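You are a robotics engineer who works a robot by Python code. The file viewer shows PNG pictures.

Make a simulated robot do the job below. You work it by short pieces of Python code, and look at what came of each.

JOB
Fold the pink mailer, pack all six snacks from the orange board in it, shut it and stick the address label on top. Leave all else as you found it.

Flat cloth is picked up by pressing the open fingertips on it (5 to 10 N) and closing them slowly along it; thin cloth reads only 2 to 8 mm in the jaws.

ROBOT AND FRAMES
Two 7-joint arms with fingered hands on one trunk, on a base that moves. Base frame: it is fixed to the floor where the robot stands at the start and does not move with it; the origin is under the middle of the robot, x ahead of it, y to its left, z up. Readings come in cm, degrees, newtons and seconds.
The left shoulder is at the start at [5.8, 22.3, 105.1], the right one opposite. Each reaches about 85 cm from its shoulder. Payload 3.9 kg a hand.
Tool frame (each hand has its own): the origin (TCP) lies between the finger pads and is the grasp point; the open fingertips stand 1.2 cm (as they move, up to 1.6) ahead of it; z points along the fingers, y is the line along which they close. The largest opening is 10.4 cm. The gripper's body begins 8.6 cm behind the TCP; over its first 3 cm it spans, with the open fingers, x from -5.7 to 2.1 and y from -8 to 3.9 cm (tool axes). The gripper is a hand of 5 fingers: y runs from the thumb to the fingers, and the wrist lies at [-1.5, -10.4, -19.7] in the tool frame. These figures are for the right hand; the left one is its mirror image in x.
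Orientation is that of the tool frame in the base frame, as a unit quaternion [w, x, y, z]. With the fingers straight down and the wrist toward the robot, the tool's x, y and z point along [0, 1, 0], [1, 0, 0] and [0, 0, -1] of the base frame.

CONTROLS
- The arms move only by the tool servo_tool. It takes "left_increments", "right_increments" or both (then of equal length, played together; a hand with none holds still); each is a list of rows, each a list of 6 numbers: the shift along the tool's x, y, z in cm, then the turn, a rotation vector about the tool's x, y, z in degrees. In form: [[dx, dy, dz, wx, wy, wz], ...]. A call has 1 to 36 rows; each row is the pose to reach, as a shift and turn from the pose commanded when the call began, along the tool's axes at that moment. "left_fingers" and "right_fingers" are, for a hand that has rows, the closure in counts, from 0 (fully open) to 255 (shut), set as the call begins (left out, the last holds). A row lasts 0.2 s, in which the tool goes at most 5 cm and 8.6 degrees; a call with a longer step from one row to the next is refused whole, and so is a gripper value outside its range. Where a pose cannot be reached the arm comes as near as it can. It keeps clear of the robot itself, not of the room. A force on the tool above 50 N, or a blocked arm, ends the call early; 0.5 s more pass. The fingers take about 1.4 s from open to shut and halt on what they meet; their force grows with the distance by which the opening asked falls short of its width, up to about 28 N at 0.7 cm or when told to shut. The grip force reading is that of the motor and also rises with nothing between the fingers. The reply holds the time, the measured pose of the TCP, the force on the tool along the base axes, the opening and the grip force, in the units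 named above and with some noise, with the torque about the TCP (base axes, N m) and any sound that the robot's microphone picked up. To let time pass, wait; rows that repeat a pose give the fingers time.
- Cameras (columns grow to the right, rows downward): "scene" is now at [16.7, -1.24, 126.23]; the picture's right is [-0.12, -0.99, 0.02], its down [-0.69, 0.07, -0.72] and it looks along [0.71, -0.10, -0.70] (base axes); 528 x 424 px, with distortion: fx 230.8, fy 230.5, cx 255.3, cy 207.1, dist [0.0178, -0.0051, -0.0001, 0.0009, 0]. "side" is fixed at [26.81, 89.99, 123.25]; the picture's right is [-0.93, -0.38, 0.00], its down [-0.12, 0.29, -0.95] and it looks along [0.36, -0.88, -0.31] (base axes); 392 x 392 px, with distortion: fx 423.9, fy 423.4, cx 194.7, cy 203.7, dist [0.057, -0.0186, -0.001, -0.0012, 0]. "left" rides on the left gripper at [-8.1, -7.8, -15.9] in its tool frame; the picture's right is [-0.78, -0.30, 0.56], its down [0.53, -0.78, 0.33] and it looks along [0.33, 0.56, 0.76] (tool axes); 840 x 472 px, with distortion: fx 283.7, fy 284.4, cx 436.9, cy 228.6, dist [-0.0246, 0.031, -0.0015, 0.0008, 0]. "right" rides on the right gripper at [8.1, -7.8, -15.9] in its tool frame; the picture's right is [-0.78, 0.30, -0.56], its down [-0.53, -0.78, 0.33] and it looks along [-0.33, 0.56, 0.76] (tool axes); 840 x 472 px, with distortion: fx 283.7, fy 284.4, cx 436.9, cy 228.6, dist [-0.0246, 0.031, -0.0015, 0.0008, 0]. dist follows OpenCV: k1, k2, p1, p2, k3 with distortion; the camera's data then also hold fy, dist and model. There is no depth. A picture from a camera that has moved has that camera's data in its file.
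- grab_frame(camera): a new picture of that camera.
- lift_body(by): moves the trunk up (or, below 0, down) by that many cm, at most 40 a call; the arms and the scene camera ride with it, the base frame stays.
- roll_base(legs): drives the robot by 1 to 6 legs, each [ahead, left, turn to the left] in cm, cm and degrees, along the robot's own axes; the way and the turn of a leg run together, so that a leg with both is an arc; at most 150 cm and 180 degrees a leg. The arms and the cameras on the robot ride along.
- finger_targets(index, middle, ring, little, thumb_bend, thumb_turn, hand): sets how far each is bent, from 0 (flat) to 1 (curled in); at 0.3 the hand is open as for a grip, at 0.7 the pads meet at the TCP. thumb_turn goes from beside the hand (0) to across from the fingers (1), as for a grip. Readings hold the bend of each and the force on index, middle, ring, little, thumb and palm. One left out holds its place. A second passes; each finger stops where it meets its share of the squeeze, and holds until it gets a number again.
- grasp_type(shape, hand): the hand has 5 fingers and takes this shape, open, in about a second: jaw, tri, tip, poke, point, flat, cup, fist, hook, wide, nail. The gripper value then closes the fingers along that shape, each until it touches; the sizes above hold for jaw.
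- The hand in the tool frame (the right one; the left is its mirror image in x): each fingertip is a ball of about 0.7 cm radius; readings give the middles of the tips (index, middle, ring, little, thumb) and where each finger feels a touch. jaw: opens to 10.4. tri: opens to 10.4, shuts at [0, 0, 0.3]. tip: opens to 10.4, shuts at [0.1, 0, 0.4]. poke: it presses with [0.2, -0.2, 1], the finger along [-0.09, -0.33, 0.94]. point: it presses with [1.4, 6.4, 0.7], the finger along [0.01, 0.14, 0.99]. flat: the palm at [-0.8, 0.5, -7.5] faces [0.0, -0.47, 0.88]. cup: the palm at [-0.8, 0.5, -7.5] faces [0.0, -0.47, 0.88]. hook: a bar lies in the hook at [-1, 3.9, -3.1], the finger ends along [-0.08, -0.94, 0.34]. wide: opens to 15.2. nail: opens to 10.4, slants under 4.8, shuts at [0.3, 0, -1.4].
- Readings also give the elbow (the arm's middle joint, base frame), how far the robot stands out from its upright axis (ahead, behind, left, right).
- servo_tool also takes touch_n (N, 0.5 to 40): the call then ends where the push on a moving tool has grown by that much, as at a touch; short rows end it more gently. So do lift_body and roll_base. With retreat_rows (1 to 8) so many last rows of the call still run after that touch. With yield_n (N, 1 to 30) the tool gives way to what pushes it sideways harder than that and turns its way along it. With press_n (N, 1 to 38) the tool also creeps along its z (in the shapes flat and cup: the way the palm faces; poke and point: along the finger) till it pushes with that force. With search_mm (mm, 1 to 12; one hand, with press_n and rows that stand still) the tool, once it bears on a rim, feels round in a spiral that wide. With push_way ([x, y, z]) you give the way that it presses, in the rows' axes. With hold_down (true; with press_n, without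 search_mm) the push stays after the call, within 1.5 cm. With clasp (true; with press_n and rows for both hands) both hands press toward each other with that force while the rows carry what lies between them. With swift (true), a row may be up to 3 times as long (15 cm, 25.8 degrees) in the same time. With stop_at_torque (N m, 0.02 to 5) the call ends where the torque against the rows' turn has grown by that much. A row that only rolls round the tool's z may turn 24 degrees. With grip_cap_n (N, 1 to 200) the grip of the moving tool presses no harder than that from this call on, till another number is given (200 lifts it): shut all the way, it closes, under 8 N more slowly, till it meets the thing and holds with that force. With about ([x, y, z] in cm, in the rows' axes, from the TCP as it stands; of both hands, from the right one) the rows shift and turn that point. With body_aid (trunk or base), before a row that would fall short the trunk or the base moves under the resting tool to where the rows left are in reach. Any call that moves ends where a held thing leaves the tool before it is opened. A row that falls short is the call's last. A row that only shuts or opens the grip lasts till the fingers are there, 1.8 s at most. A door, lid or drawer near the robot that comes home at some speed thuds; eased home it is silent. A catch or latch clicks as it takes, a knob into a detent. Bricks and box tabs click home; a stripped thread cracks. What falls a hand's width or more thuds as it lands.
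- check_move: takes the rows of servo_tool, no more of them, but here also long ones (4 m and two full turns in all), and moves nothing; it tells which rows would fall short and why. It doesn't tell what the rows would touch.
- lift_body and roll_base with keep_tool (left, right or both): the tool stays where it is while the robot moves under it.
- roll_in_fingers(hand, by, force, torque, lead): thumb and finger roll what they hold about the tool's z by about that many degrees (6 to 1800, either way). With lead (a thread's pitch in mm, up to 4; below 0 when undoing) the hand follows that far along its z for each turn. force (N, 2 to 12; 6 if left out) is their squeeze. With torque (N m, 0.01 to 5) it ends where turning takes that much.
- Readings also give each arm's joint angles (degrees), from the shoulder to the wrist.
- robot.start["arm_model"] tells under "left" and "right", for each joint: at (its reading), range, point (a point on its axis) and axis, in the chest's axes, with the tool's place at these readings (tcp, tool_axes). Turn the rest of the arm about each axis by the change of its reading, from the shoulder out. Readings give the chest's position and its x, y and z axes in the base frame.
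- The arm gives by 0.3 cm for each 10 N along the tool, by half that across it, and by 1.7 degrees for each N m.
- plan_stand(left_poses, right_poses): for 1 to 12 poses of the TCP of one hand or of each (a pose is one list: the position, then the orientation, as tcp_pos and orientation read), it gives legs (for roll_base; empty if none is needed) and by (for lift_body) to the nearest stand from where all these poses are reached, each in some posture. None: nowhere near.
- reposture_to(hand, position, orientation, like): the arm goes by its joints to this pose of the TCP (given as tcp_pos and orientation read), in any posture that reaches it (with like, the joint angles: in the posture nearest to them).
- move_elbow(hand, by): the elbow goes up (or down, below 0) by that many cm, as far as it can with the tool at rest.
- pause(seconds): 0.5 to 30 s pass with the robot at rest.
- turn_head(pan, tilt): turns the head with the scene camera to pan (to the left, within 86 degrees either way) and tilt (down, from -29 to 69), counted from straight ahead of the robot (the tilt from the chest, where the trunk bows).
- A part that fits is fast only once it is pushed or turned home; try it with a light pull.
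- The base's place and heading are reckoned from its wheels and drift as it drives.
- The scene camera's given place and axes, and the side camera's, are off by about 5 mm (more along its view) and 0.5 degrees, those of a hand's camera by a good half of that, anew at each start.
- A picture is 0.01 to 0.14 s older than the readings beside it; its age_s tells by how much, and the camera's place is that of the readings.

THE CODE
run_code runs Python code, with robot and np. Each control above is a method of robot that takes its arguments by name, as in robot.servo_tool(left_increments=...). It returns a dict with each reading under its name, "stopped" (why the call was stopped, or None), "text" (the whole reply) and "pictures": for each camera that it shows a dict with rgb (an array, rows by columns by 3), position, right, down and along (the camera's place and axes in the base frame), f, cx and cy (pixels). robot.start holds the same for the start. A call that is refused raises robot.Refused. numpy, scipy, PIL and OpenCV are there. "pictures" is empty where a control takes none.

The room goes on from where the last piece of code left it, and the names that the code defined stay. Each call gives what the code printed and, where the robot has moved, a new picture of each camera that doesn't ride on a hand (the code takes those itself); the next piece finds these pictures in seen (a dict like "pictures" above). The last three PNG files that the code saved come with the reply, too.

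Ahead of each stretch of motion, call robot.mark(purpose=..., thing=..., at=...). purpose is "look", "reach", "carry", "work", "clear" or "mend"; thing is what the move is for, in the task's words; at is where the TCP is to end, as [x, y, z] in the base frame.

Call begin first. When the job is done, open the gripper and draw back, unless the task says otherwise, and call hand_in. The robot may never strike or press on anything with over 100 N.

Request:
begin()

```text
The code runs in /workdir/runs/start0.
time: 0.0
left_tcp_pos: [45.57, 15.36, 104.97]
left_orientation: [-0.001, 0.707, 0.707, -0.001]
left_force: [-0.9, -0.9, -0.6]
left_moment: [-0.03, 0.02, 0.02]
left_finger_gap: 10.35
left_grip_force: 0.1
left_shape: jaw
left_bend: [0.3, 0.3, 0.3, 0.3, 0.3, 0.97]
left_finger forces: [0.1, 0.0, 0.1, 0.0, 0.0, 0.0]
left_fingertips: [[-0.64, 5.78, 0.32], [1.1, 5.92, 0.38], [2.76, 5.97, 0.03], [4.33, 5.72, -1.88], [-0.05, -5.86, 0.2]]
left_joint angles: [101.7, 38.6, -50.8, 118.7, 72.2, -115.2, 66.7]
left_elbow: [32.16, 41.74, 107.35]
right_tcp_pos: [41.62, -28.65, 111.14]
right_orientation: [0.0, 0.707, 0.707, 0.0]
right_force: [-1.4, -0.6, 1.2]
right_moment: [0.0, -0.04, 0.0]
right_finger_gap: 10.36
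right_grip_force: 0.0
right_shape: jaw
right_bend: [0.3, 0.3, 0.3, 0.3, 0.3, 0.97]
right_finger forces: [0.1, 0.0, 0.0, 0.0, 0.1, 0.0]
right_fingertips: [[0.59, 5.83, 0.26], [-1.15, 5.91, 0.37], [-2.76, 5.89, -0.03], [-4.33, 5.71, -1.89], [0.0, -5.88, 0.26]]
right_joint angles: [108.3, 59.2, -43.7, 115.9, -94.0, 115.2, -129.9]
right_elbow: [23.37, -49.66, 109.19]
trunk travel left (down, up): [-17.5, 21.6]
robot x, y, heading: [-0.1, -0.09, -0.0]
stands out: [53.2, 42.4, 49.1, 57.7]
chest position: [2.06, -0.11, 105.76]
chest axes: [[0.9858, 0.0001, -0.1681], [0.0, 1.0, 0.0006], [0.1681, -0.0006, 0.9858]]
head pan, tilt: [-7.3, 34.7]
at 0 s; pictures: scene, side
```

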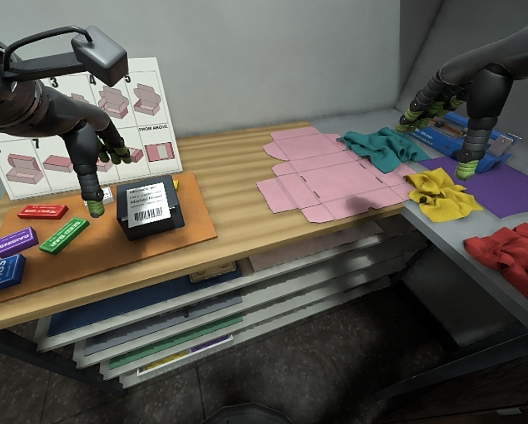

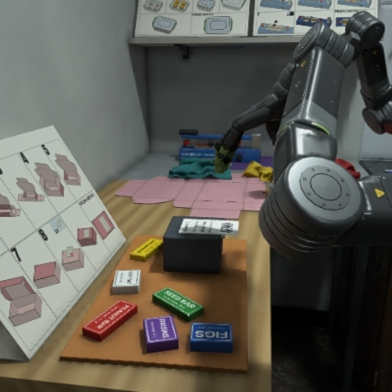

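```python
import numpy as np, cv2
from PIL import Image
print(robot.start.keys())
for c in ['scene','side','left','right']:
    r=robot.grab_frame(camera=c)
    p=r['pictures'][c]
    print(c,{k:(v if k!='rgb' else v.shape) for k,v in p.items()})
    globals()['P_'+c]=p
def save(p,name,s=2,crop=None):
    im=p['rgb'] if isinstance(p,dict) else p
    if crop: im=im[crop[1]:crop[3],crop[0]:crop[2]]
    im=cv2.resize(im,None,fx=s,fy=s,interpolation=cv2.INTER_CUBIC)
    Image.fromarray(im).save(name)
save(P_scene,'scene.png',3)
save(P_left,'left.png',2)
save(P_right,'right.png',2)
print(robot.start['arm_model'])
```

```text
dict_keys(['stopped', 'text', 'time', 'left_tcp_pos', 'left_orientation', 'left_force', 'left_moment', 'left_finger_gap', 'left_grip_force', 'left_shape', 'left_bend', 'left_finger forces', 'left_fingertips', 'left_joint angles', 'left_elbow', 'right_tcp_pos', 'right_orientation', 'right_force', 'right_moment', 'right_finger_gap', 'right_grip_force', 'right_shape', 'right_bend', 'right_finger forces', 'right_fingertips', 'right_joint angles', 'right_elbow', 'trunk travel left (down, up)', 'robot x, y, heading', 'stands out', 'chest position', 'chest axes', 'head pan, tilt', 'pictures', 'arm_model'])
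scene {'position': array([ 16.7 ,  -1.24, 126.23]), 'right': array([-0.125 , -0.9919,  0.0207]), 'down': array([-0.6947,  0.0726, -0.7156]), 'along': array([ 0.7083, -0.1038, -0.6982]), 'f': 230.8, 'cx': 255.3, 'cy': 207.1, 'fy': 230.5, 'dist': array([ 0.0178, -0.0051, -0.0001,  0.0009,  0.    ]), 'model': 'radial', 'age_s': 0.091, 'rgb': (424, 528, 3)}
side {'position': array([ 26.81,  89.99, 123.25]), 'right': array([-0.926 , -0.3775,  0.    ]), 'down': array([-0.1185,  0.2908, -0.9494]), 'along': array([ 0.3584, -0.8792, -0.314 ]), 'f': 423.9, 'cx': 194.7, 'cy': 203.7, 'fy': 423.4, 'dist': array([ 0.057 , -0.0186, -0.001 , -0.0012,  0.    ]), 'model': 'radial', 'age_s': 0.081, 'rgb': (392, 392, 3)}
left {'position': array([ 37.72,   7.37, 120.75]), 'right': array([-0.2973, -0.7764, -0.5558]), 'down': array([-0.7771,  0.535 , -0.3316]), 'along': array([ 0.5548,  0.3333, -0.7624]), 'f': 283.7, 'cx': 436.9, 'cy': 228.6, 'fy': 284.4, 'dist': array([-0.0246,  0.031 , -0.0015,  0.0008,  0.    ]), 'model': 'radial', 'age_s': 0.067, 'rgb': (472, 840, 3)}
right {'position': array([ 33.59, -20.45, 126.89]), 'right': array([ 0.2965, -0.7769,  0.5553]), 'down': array([-0.7782, -0.5337, -0.3312]), 'along': array([ 0.5537, -0.3339, -0.7628]), 'f': 283.7, 'cx': 436.9, 'cy': 228.6, 'fy': 284.4, 'dist': array([-0.0246,  0.031 , -0.0015,  0.0008,  0.    ]), 'model': 'radial', 'age_s': 0.068, 'rgb': (472, 840, 3)}
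{'left': {'at': [101.68, 38.59, -50.83, 118.7, 72.17, -115.23, 66.75], 'range': [[-66.0, 170.0], [-23.0, 147.0], [-147.0, 147.0], [2.0, 144.0], [-164.0, 164.0], [-115.0, 115.0], [-172.0, 172.0]], 'point': [[3.82, 15.42, 0.03], [3.82, 22.37, 0.03], [11.35, 28.5, 1.59], [29.58, 41.59, 6.67], [30.62, 34.06, 12.99], [29.28, 16.98, 24.36], [33.28, 16.98, 20.59]], 'axis': [[-0.0001, -1.0, 0.0006], [-0.2039, 0.0006, 0.979], [-0.7653, -0.6237, -0.159], [0.5437, -0.4942, -0.6783], [0.0654, 0.8307, -0.5528], [-0.63, -0.3953, -0.6685], [-0.7279, 0.0005, 0.6857]], 'slides': [False, False, False, False, False, False, False], 'tcp': [42.9, 15.47, 6.68], 'tool_axes': [[-0.0001, 1.0, -0.0007], [0.9857, 0.0002, 0.1686], [0.1686, -0.0007, -0.9857]]}, 'right': {'at': [108.29, 59.18, -43.66, 115.94, -94.0, 115.21, -129.94], 'range': [[-66.0, 170.0], [-23.0, 147.0], [-147.0, 147.0], [2.0, 144.0], [-164.0, 164.0], [-115.0, 115.0], [-172.0, 172.0]], 'point': [[3.82, -15.29, 0.05], [3.82, -22.24, 0.05], [8.6, -30.68, 1.65], [20.41, -49.67, 7.11], [22.43, -44.18, 15.08], [24.25, -29.91, 29.77], [28.25, -29.91, 26.0]], 'axis': [[-0.0001, -1.0, 0.0006], [0.3153, -0.0006, -0.949], [0.4861, -0.8588, 0.162], [-0.8073, -0.3702, 0.4595], [0.0883, 0.6941, 0.7144], [-0.5256, 0.6417, -0.5585], [0.7279, -0.0005, -0.6856]], 'slides': [False, False, False, False, False, False, False], 'tcp': [37.87, -28.42, 12.09], 'tool_axes': [[0.0001, 1.0, -0.0006], [0.9857, 0.0, 0.1687], [0.1687, -0.0006, -0.9857]]}}
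at 0 s; pictures: scene.png, left.png, right.png
```

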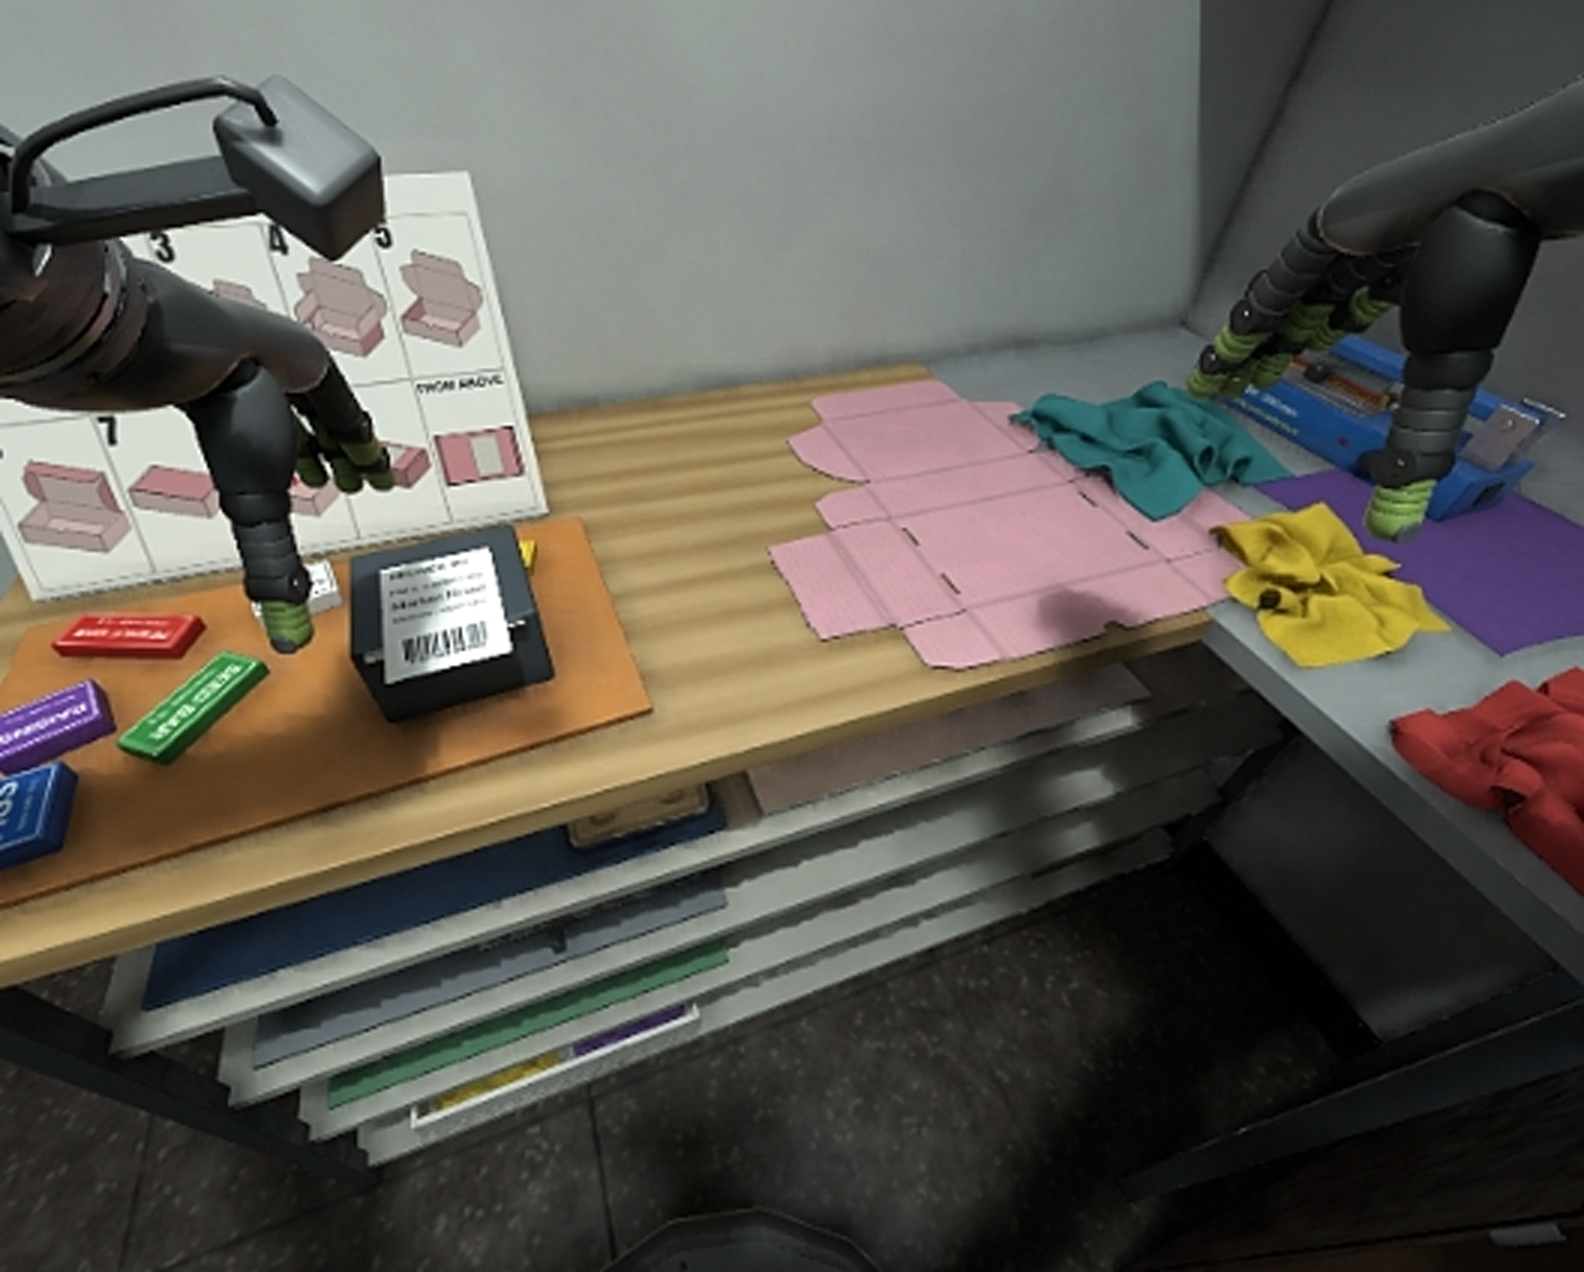

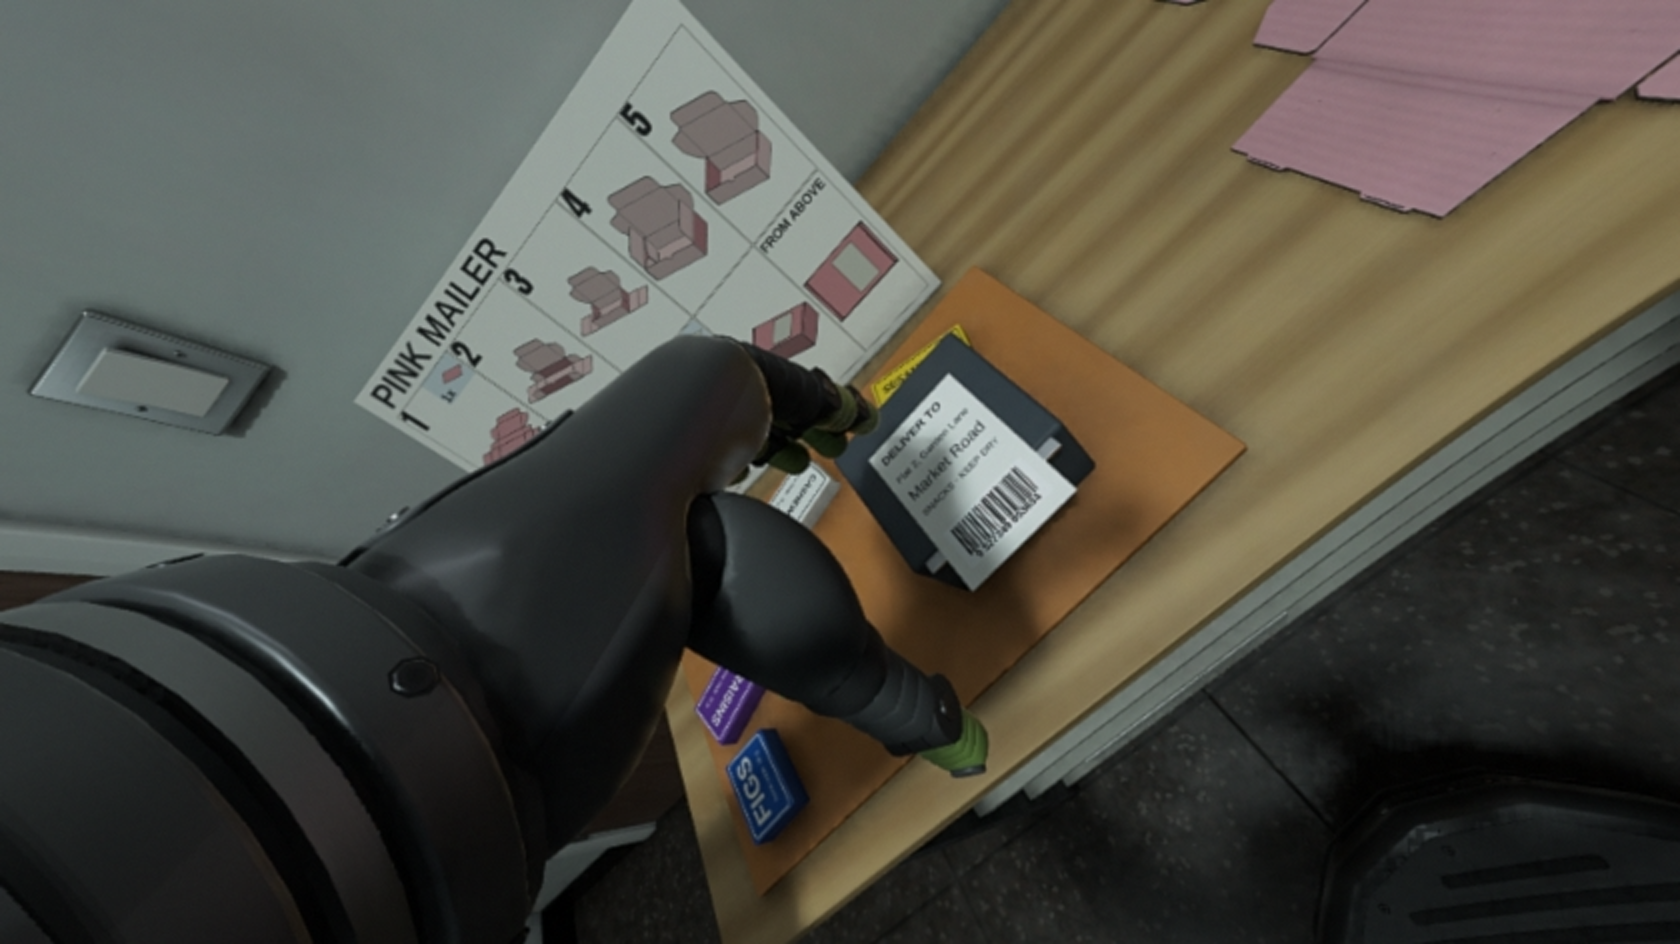

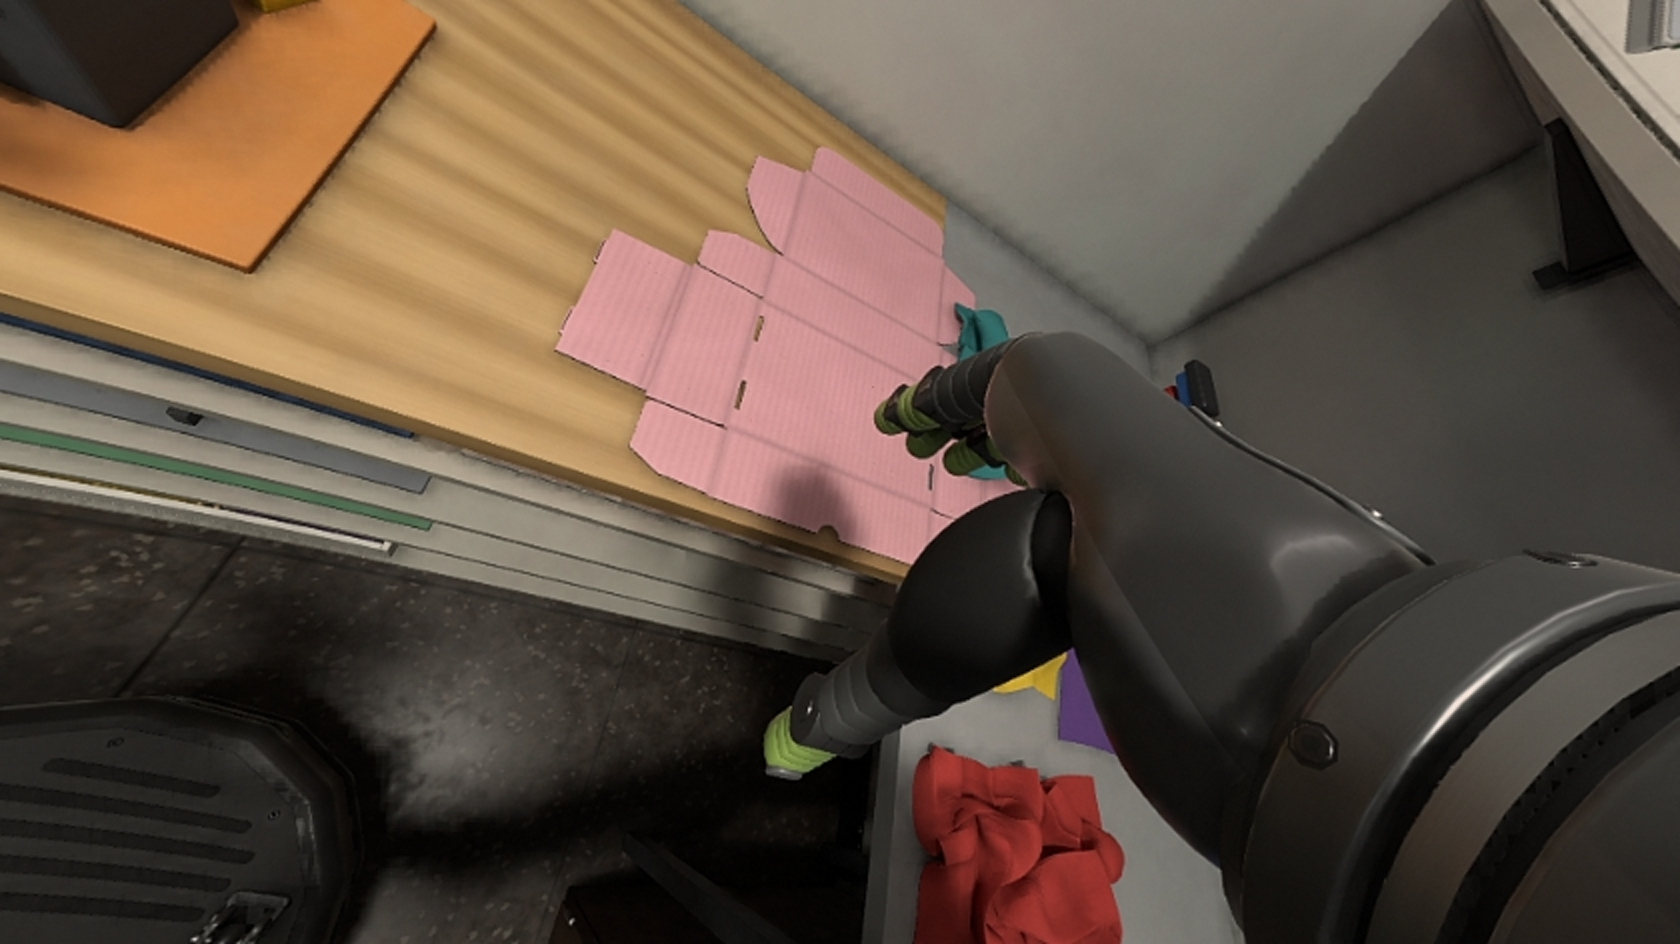

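```python
save(P_side,'side.png',4)
# rotate left picture
im=P_left['rgb']
c=im[0:260,160:500]
c=cv2.resize(c,None,fx=5,fy=5,interpolation=cv2.INTER_CUBIC)
M=cv2.getRotationMatrix2D((c.shape[1]/2,c.shape[0]/2),-52,1)
c=cv2.warpAffine(c,M,(c.shape[1],c.shape[0]))
Image.fromarray(c).save('left_c.png')
save(P_scene,'scene_c.png',7,(240,110,470,240))
```

```text
at 0 s; pictures: side.png, left_c.png, scene_c.png
```

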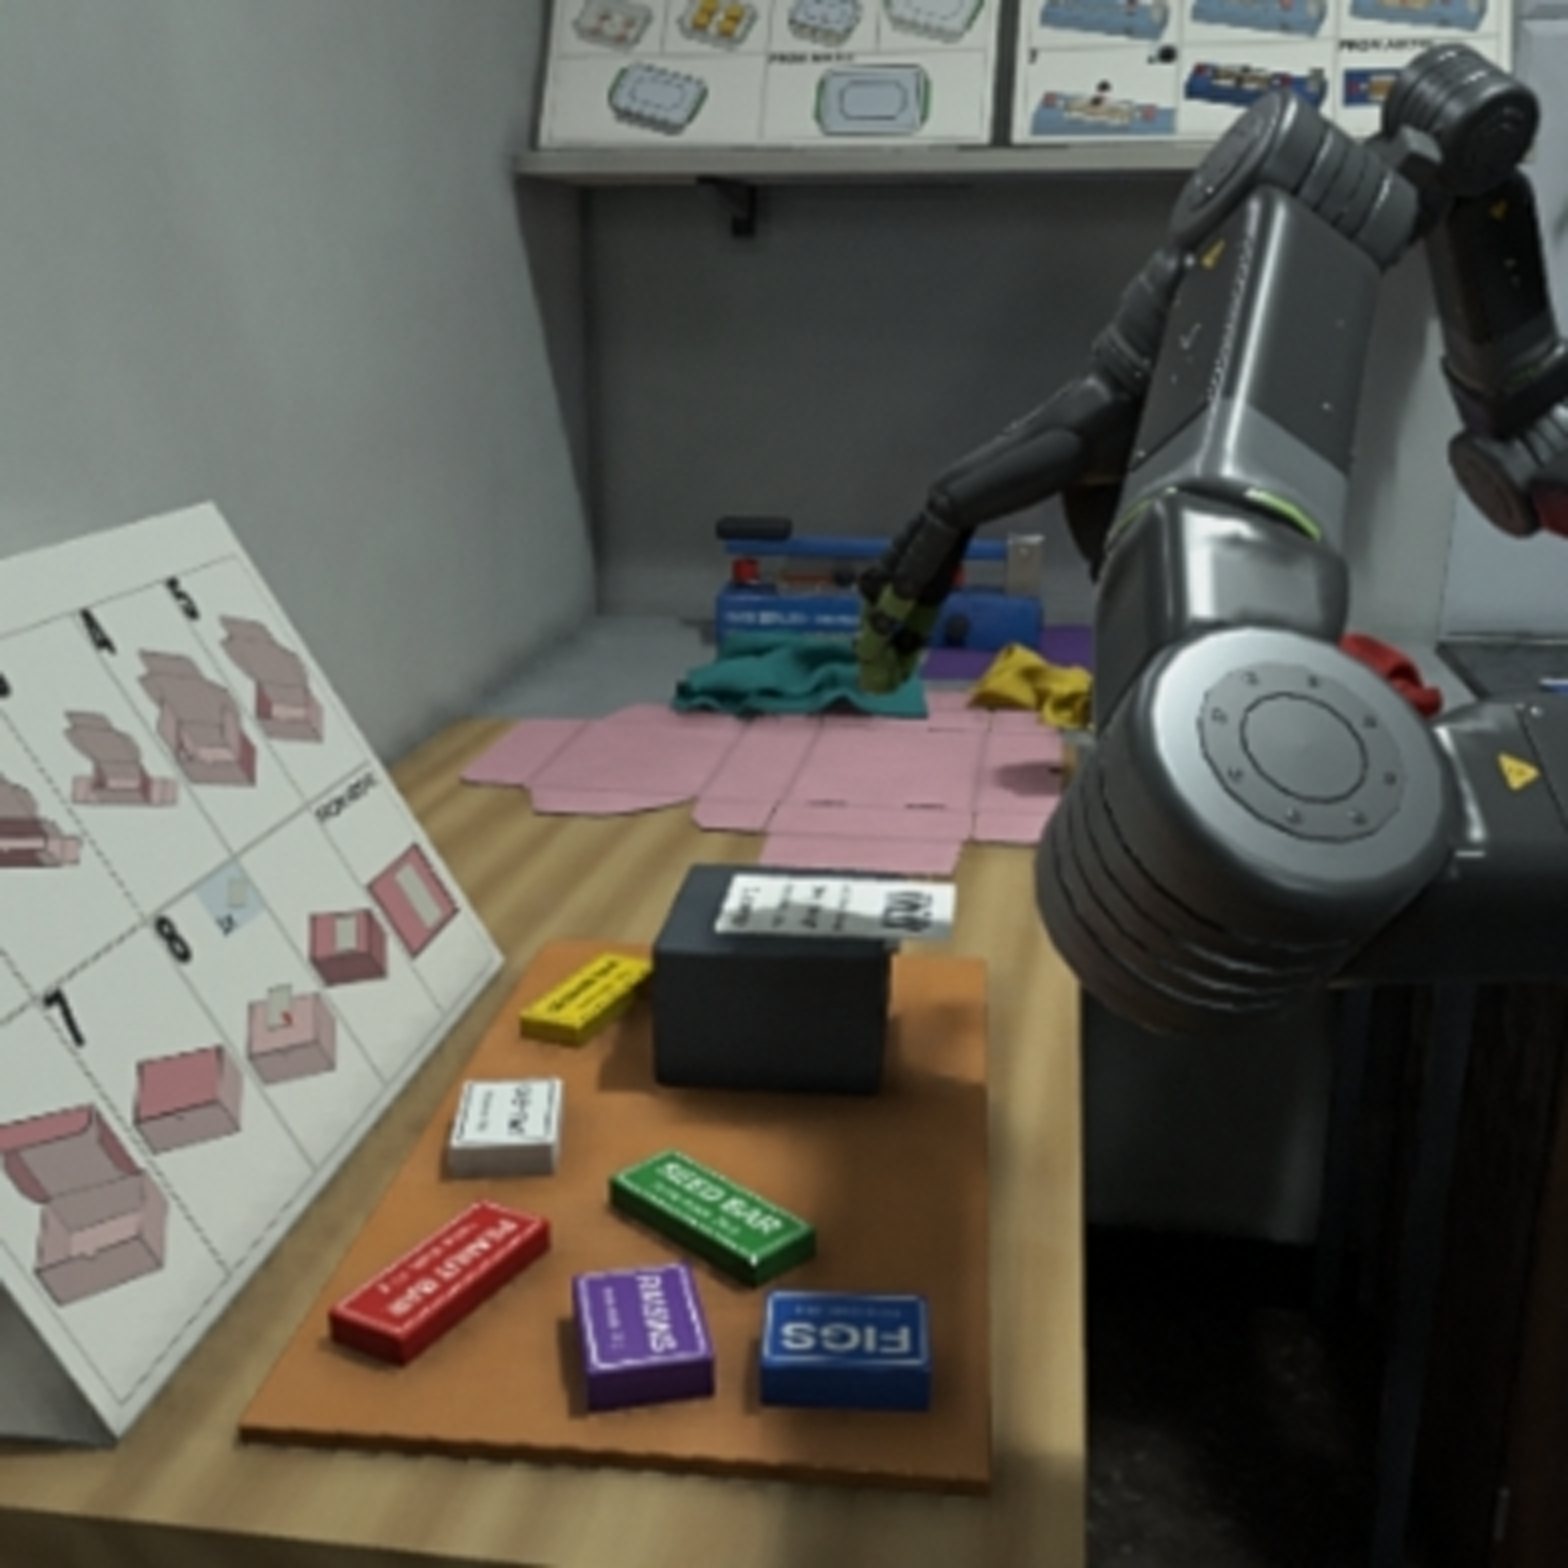

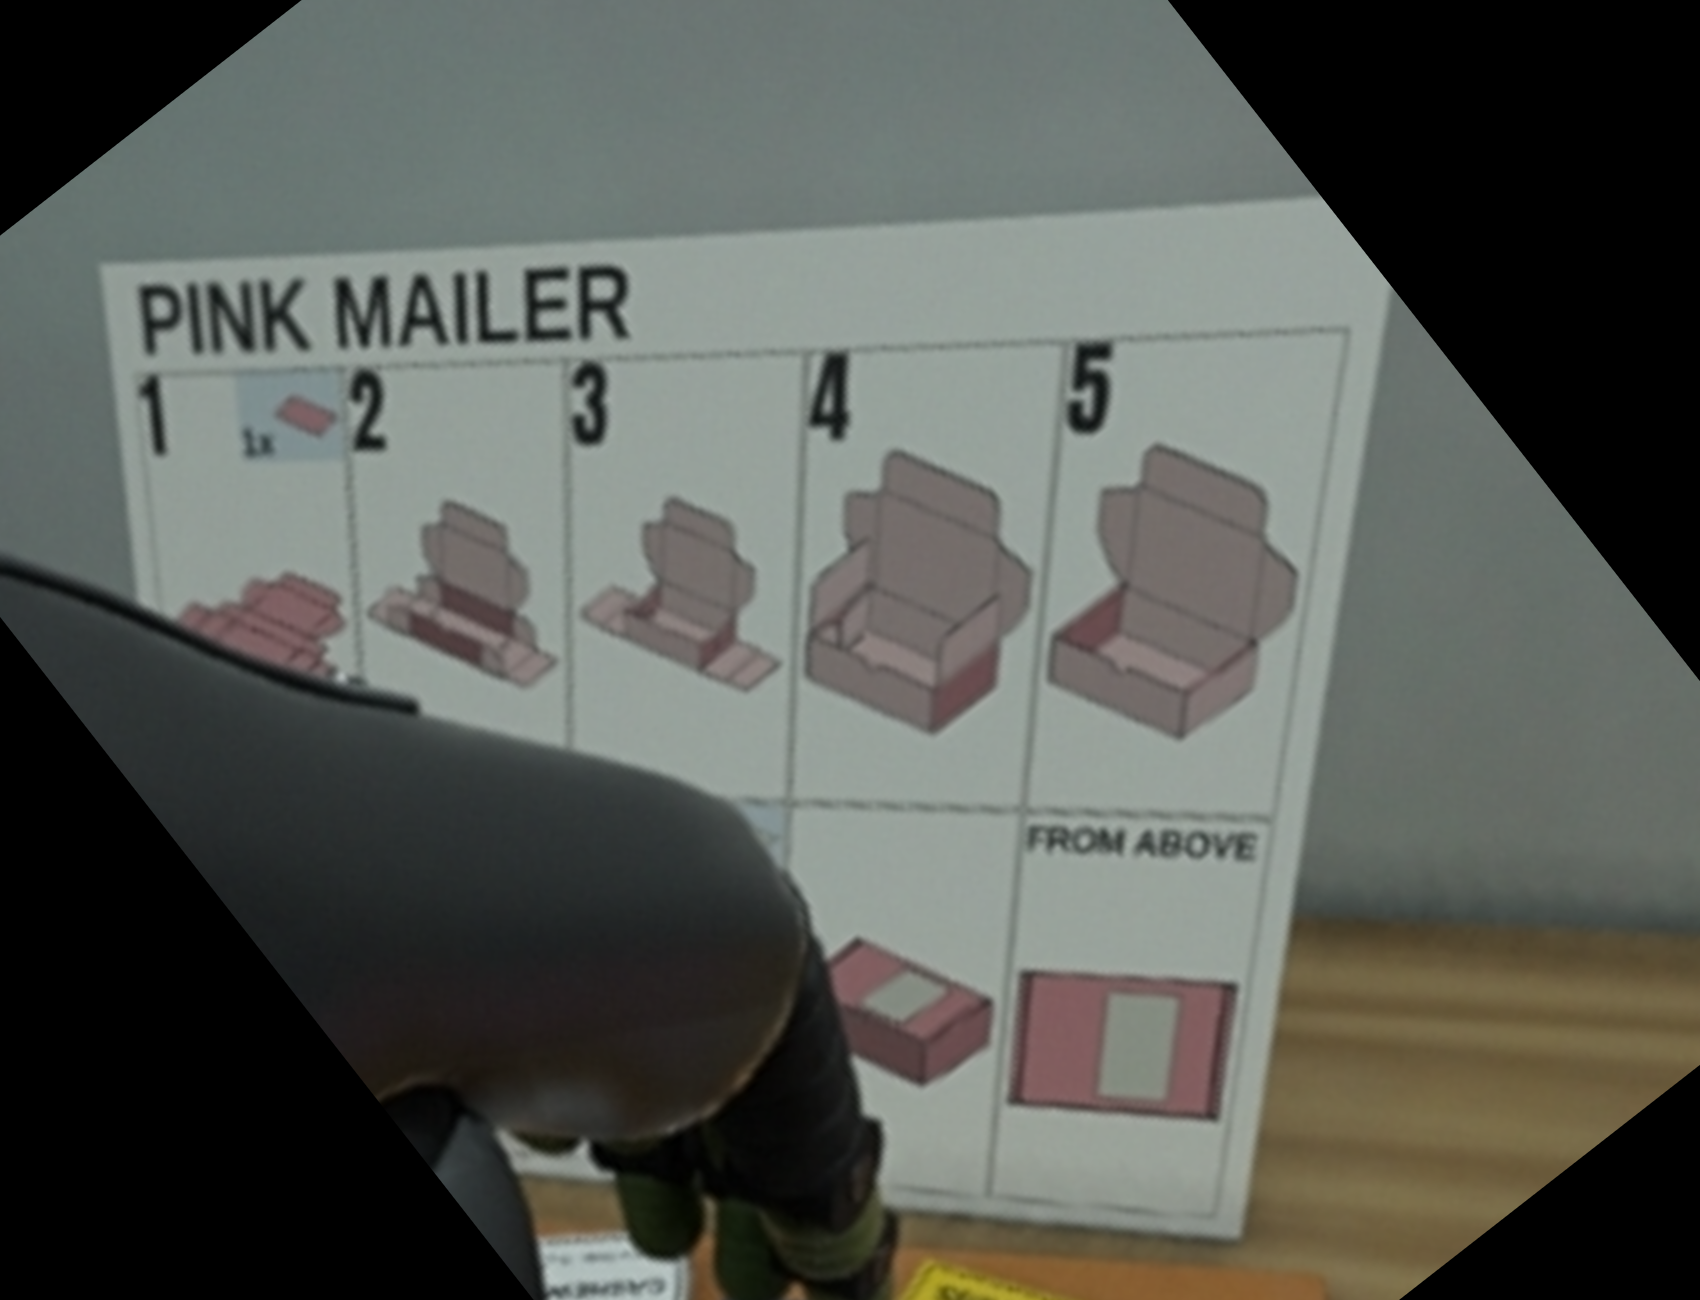

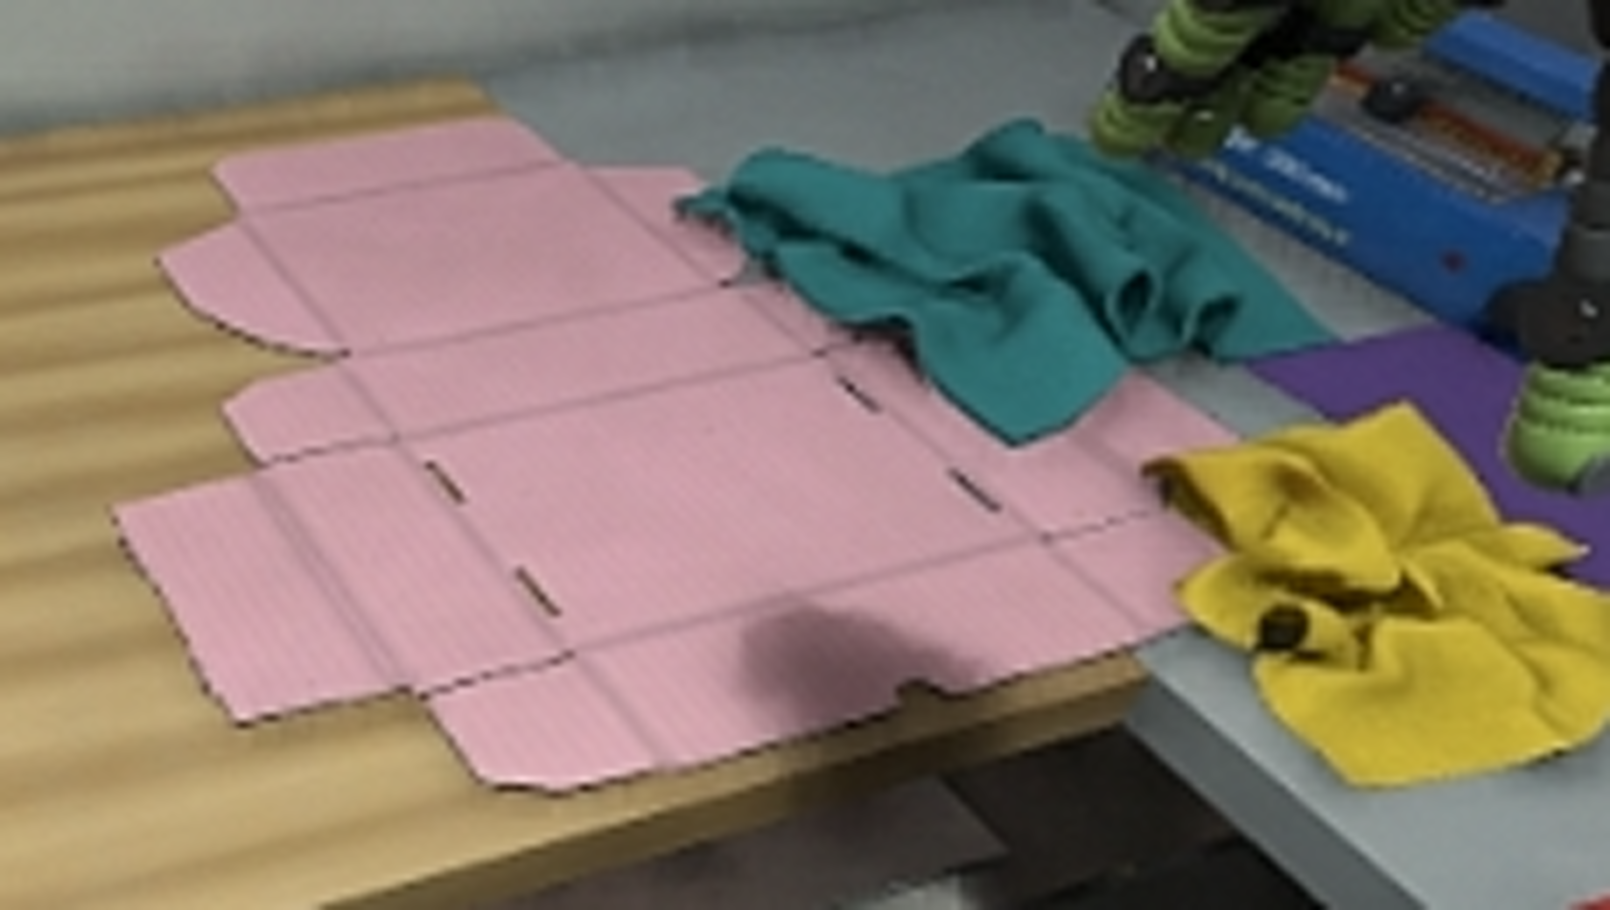

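```python
from scipy.spatial.transform import Rotation as Rot
from scipy.optimize import least_squares
np.set_printoptions(precision=2,suppress=True,linewidth=150)
def Kd(p):
    return np.array([[p['f'],0,p['cx']],[0,p['fy'],p['cy']],[0,0,1.]]),np.array(p['dist'],float)
def Rc(p):
    R=np.array([p['right'],p['down'],p['along']],float)
    u,s,v=np.linalg.svd(R); return u@v
def proj(p,X):
    X=np.atleast_2d(np.array(X,float)); K,d=Kd(p)
    Xc=(X-p['position'])@Rc(p).T
    z=np.maximum(Xc[:,2],1e-3)
    x=Xc[:,0]/z;y=Xc[:,1]/z
    r2=x*x+y*y
    r2c=np.minimum(r2,4)
    rad=1+d[0]*r2c+d[1]*r2c**2+d[4]*r2c**3
    xd=x*rad+2*d[2]*x*y+d[3]*(r2+2*x*x); yd=y*rad+d[2]*(r2+2*y*y)+2*d[3]*x*y
    return np.c_[K[0,0]*xd+K[0,2],K[1,1]*yd+K[1,2]]
def ray(p,uv):
    K,d=Kd(p)
    n=cv2.undistortPointsIter(np.array(uv,float).reshape(-1,1,2),K,d,None,None,(cv2.TERM_CRITERIA_COUNT|cv2.TERM_CRITERIA_EPS,100,1e-9)).reshape(-1,2)
    v=np.c_[n,np.ones(len(n))]@Rc(p)
    return v/np.linalg.norm(v,axis=1,keepdims=True)
def onz(p,uv,z):
    v=ray(p,uv); t=(z-p['position'][2])/v[:,2]
    return p['position']+v*t[:,None]
def tri(obs):
    A=np.zeros((3,3));b=np.zeros(3)
    for p,uv in obs:
        v=ray(p,uv)[0];M=np.eye(3)-np.outer(v,v);A+=M;b+=M@p['position']
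    X=np.linalg.solve(A,b)
    return X,[float(np.round(np.linalg.norm(proj(p,X)[0]-uv),1)) for p,uv in obs]
def up(u,v,s,crop=(0,0)): return ((u+.5)/s-.5+crop[0],(v+.5)/s-.5+crop[1])
pts={
 'innerL_back':[(P_scene,up(112,510,7,(240,110))),(P_right,up(613,229,2)),(P_left,up(1232,151,2))],
 'innerL_front':[(P_scene,up(238,722,7,(240,110))),(P_right,up(555,350,2)),(P_left,up(1443,216,2))],
 'base_FL':[(P_scene,up(575,655,7,(240,110))),(P_right,up(725,427,2)),(P_side,up(972,813,4))],
 'base_BL':[(P_scene,up(398,438,7,(240,110))),(P_right,up(762,298,2)),(P_side,up(782,803,4))],
 'board_FR':[(P_scene,up(651,708,3)),(P_right,up(250,268,2)),(P_left,up(1246,449,2)),(P_side,up(986,960,4))],
 'board_BR':[(P_scene,up(581,518,3)),(P_right,up(436,22,2)),(P_left,up(976,267,2)),(P_side,up(547,941,4))],
 'dustL':[(P_scene,up(157,260,7,(240,110))),(P_right,up(757,156,2)),(P_side,up(533,811,4))],
 'label_FL':[(P_scene,up(386,682,3)),(P_left,up(973,589,2)),(P_side,up(953,938,4))],
 'label_FR':[(P_scene,up(513,650,3)),(P_left,up(1077,490,2)),(P_side,up(955,885,4))],
 'label_BL':[(P_scene,up(379,562,3)),(P_left,up(868,459,2)),(P_side,up(716,932,4))],
 'label_BR':[(P_scene,up(489,548,3)),(P_left,up(948,373,2)),(P_side,up(733,875,4))],
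}
for k,o in pts.items(): print(k,*tri(o))
```

```text
innerL_back [67.36 -9.03 85.81] [1.8, 1.9, 2.7]
innerL_front [ 55.17 -11.86  85.9 ] [1.7, 1.7, 3.7]
base_FL [ 58.52 -25.2   84.34] [0.9, 1.2, 0.2]
base_BL [ 72.46 -21.96  84.52] [1.1, 0.7, 0.8]
board_FR [49.78  2.09 85.07] [2.2, 1.5, 6.9, 1.4]
board_BR [74.59  8.84 84.92] [1.9, 3.2, 5.1, 1.4]
dustL [ 88.84 -13.63  84.32] [1.0, 1.0, 0.5]
label_FL [47.52 17.59 92.6 ] [3.3, 4.8, 1.1]
label_FR [49.54 10.31 92.51] [2.8, 5.0, 1.2]
label_BL [58.65 20.73 92.73] [4.8, 4.6, 3.0]
label_BR [60.69 13.43 92.52] [2.8, 4.5, 0.9]
at 0 s; pictures: none, as the robot has not moved
```

```python
def ortho(p,z,xr,yr,s=20,grid=5,name=None,T=None):
    # image: up = +x, left = +y
    xs=np.arange(xr[1],xr[0],-1/s); ys=np.arange(yr[1],yr[0],-1/s)
    Y,X=np.meshgrid(ys,xs)
    Pw=np.c_[X.ravel(),Y.ravel(),np.full(X.size,z)]
    if T is not None: Pw=Pw@T[:3,:3].T+T[:3,3]
    uv=proj(p,Pw).astype(np.float32).reshape(X.shape+(2,))
    im=cv2.remap(p['rgb'],uv[...,0],uv[...,1],cv2.INTER_CUBIC).copy()
    if grid:
        for x in np.arange(np.ceil(xr[0]/grid)*grid,xr[1],grid):
            r=int(round((xr[1]-x)*s)); 
            for y in np.arange(np.ceil(yr[0]/grid)*grid,yr[1],grid):
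                c=int(round((yr[1]-y)*s)); cv2.drawMarker(im,(c,r),(0,0,255),cv2.MARKER_CROSS,7,1)
            cv2.putText(im,'%g'%x,(2,r+4),0,0.45,(255,255,255),1)
        for y in np.arange(np.ceil(yr[0]/grid)*grid,yr[1],grid):
            c=int(round((yr[1]-y)*s)); cv2.putText(im,'%g'%y,(c-10,12),0,0.45,(255,255,255),1)
    if name: Image.fromarray(im).save(name)
    return im
ortho(P_scene,84.4,(30,110),(-80,15),15,name='o1.png')
ortho(P_right,84.4,(30,110),(-80,15),15,name='o2.png')
ortho(P_side,84.4,(30,110),(-80,15),15,name='o3.png');
```

```text
at 0 s; pictures: o1.png, o2.png, o3.png
```

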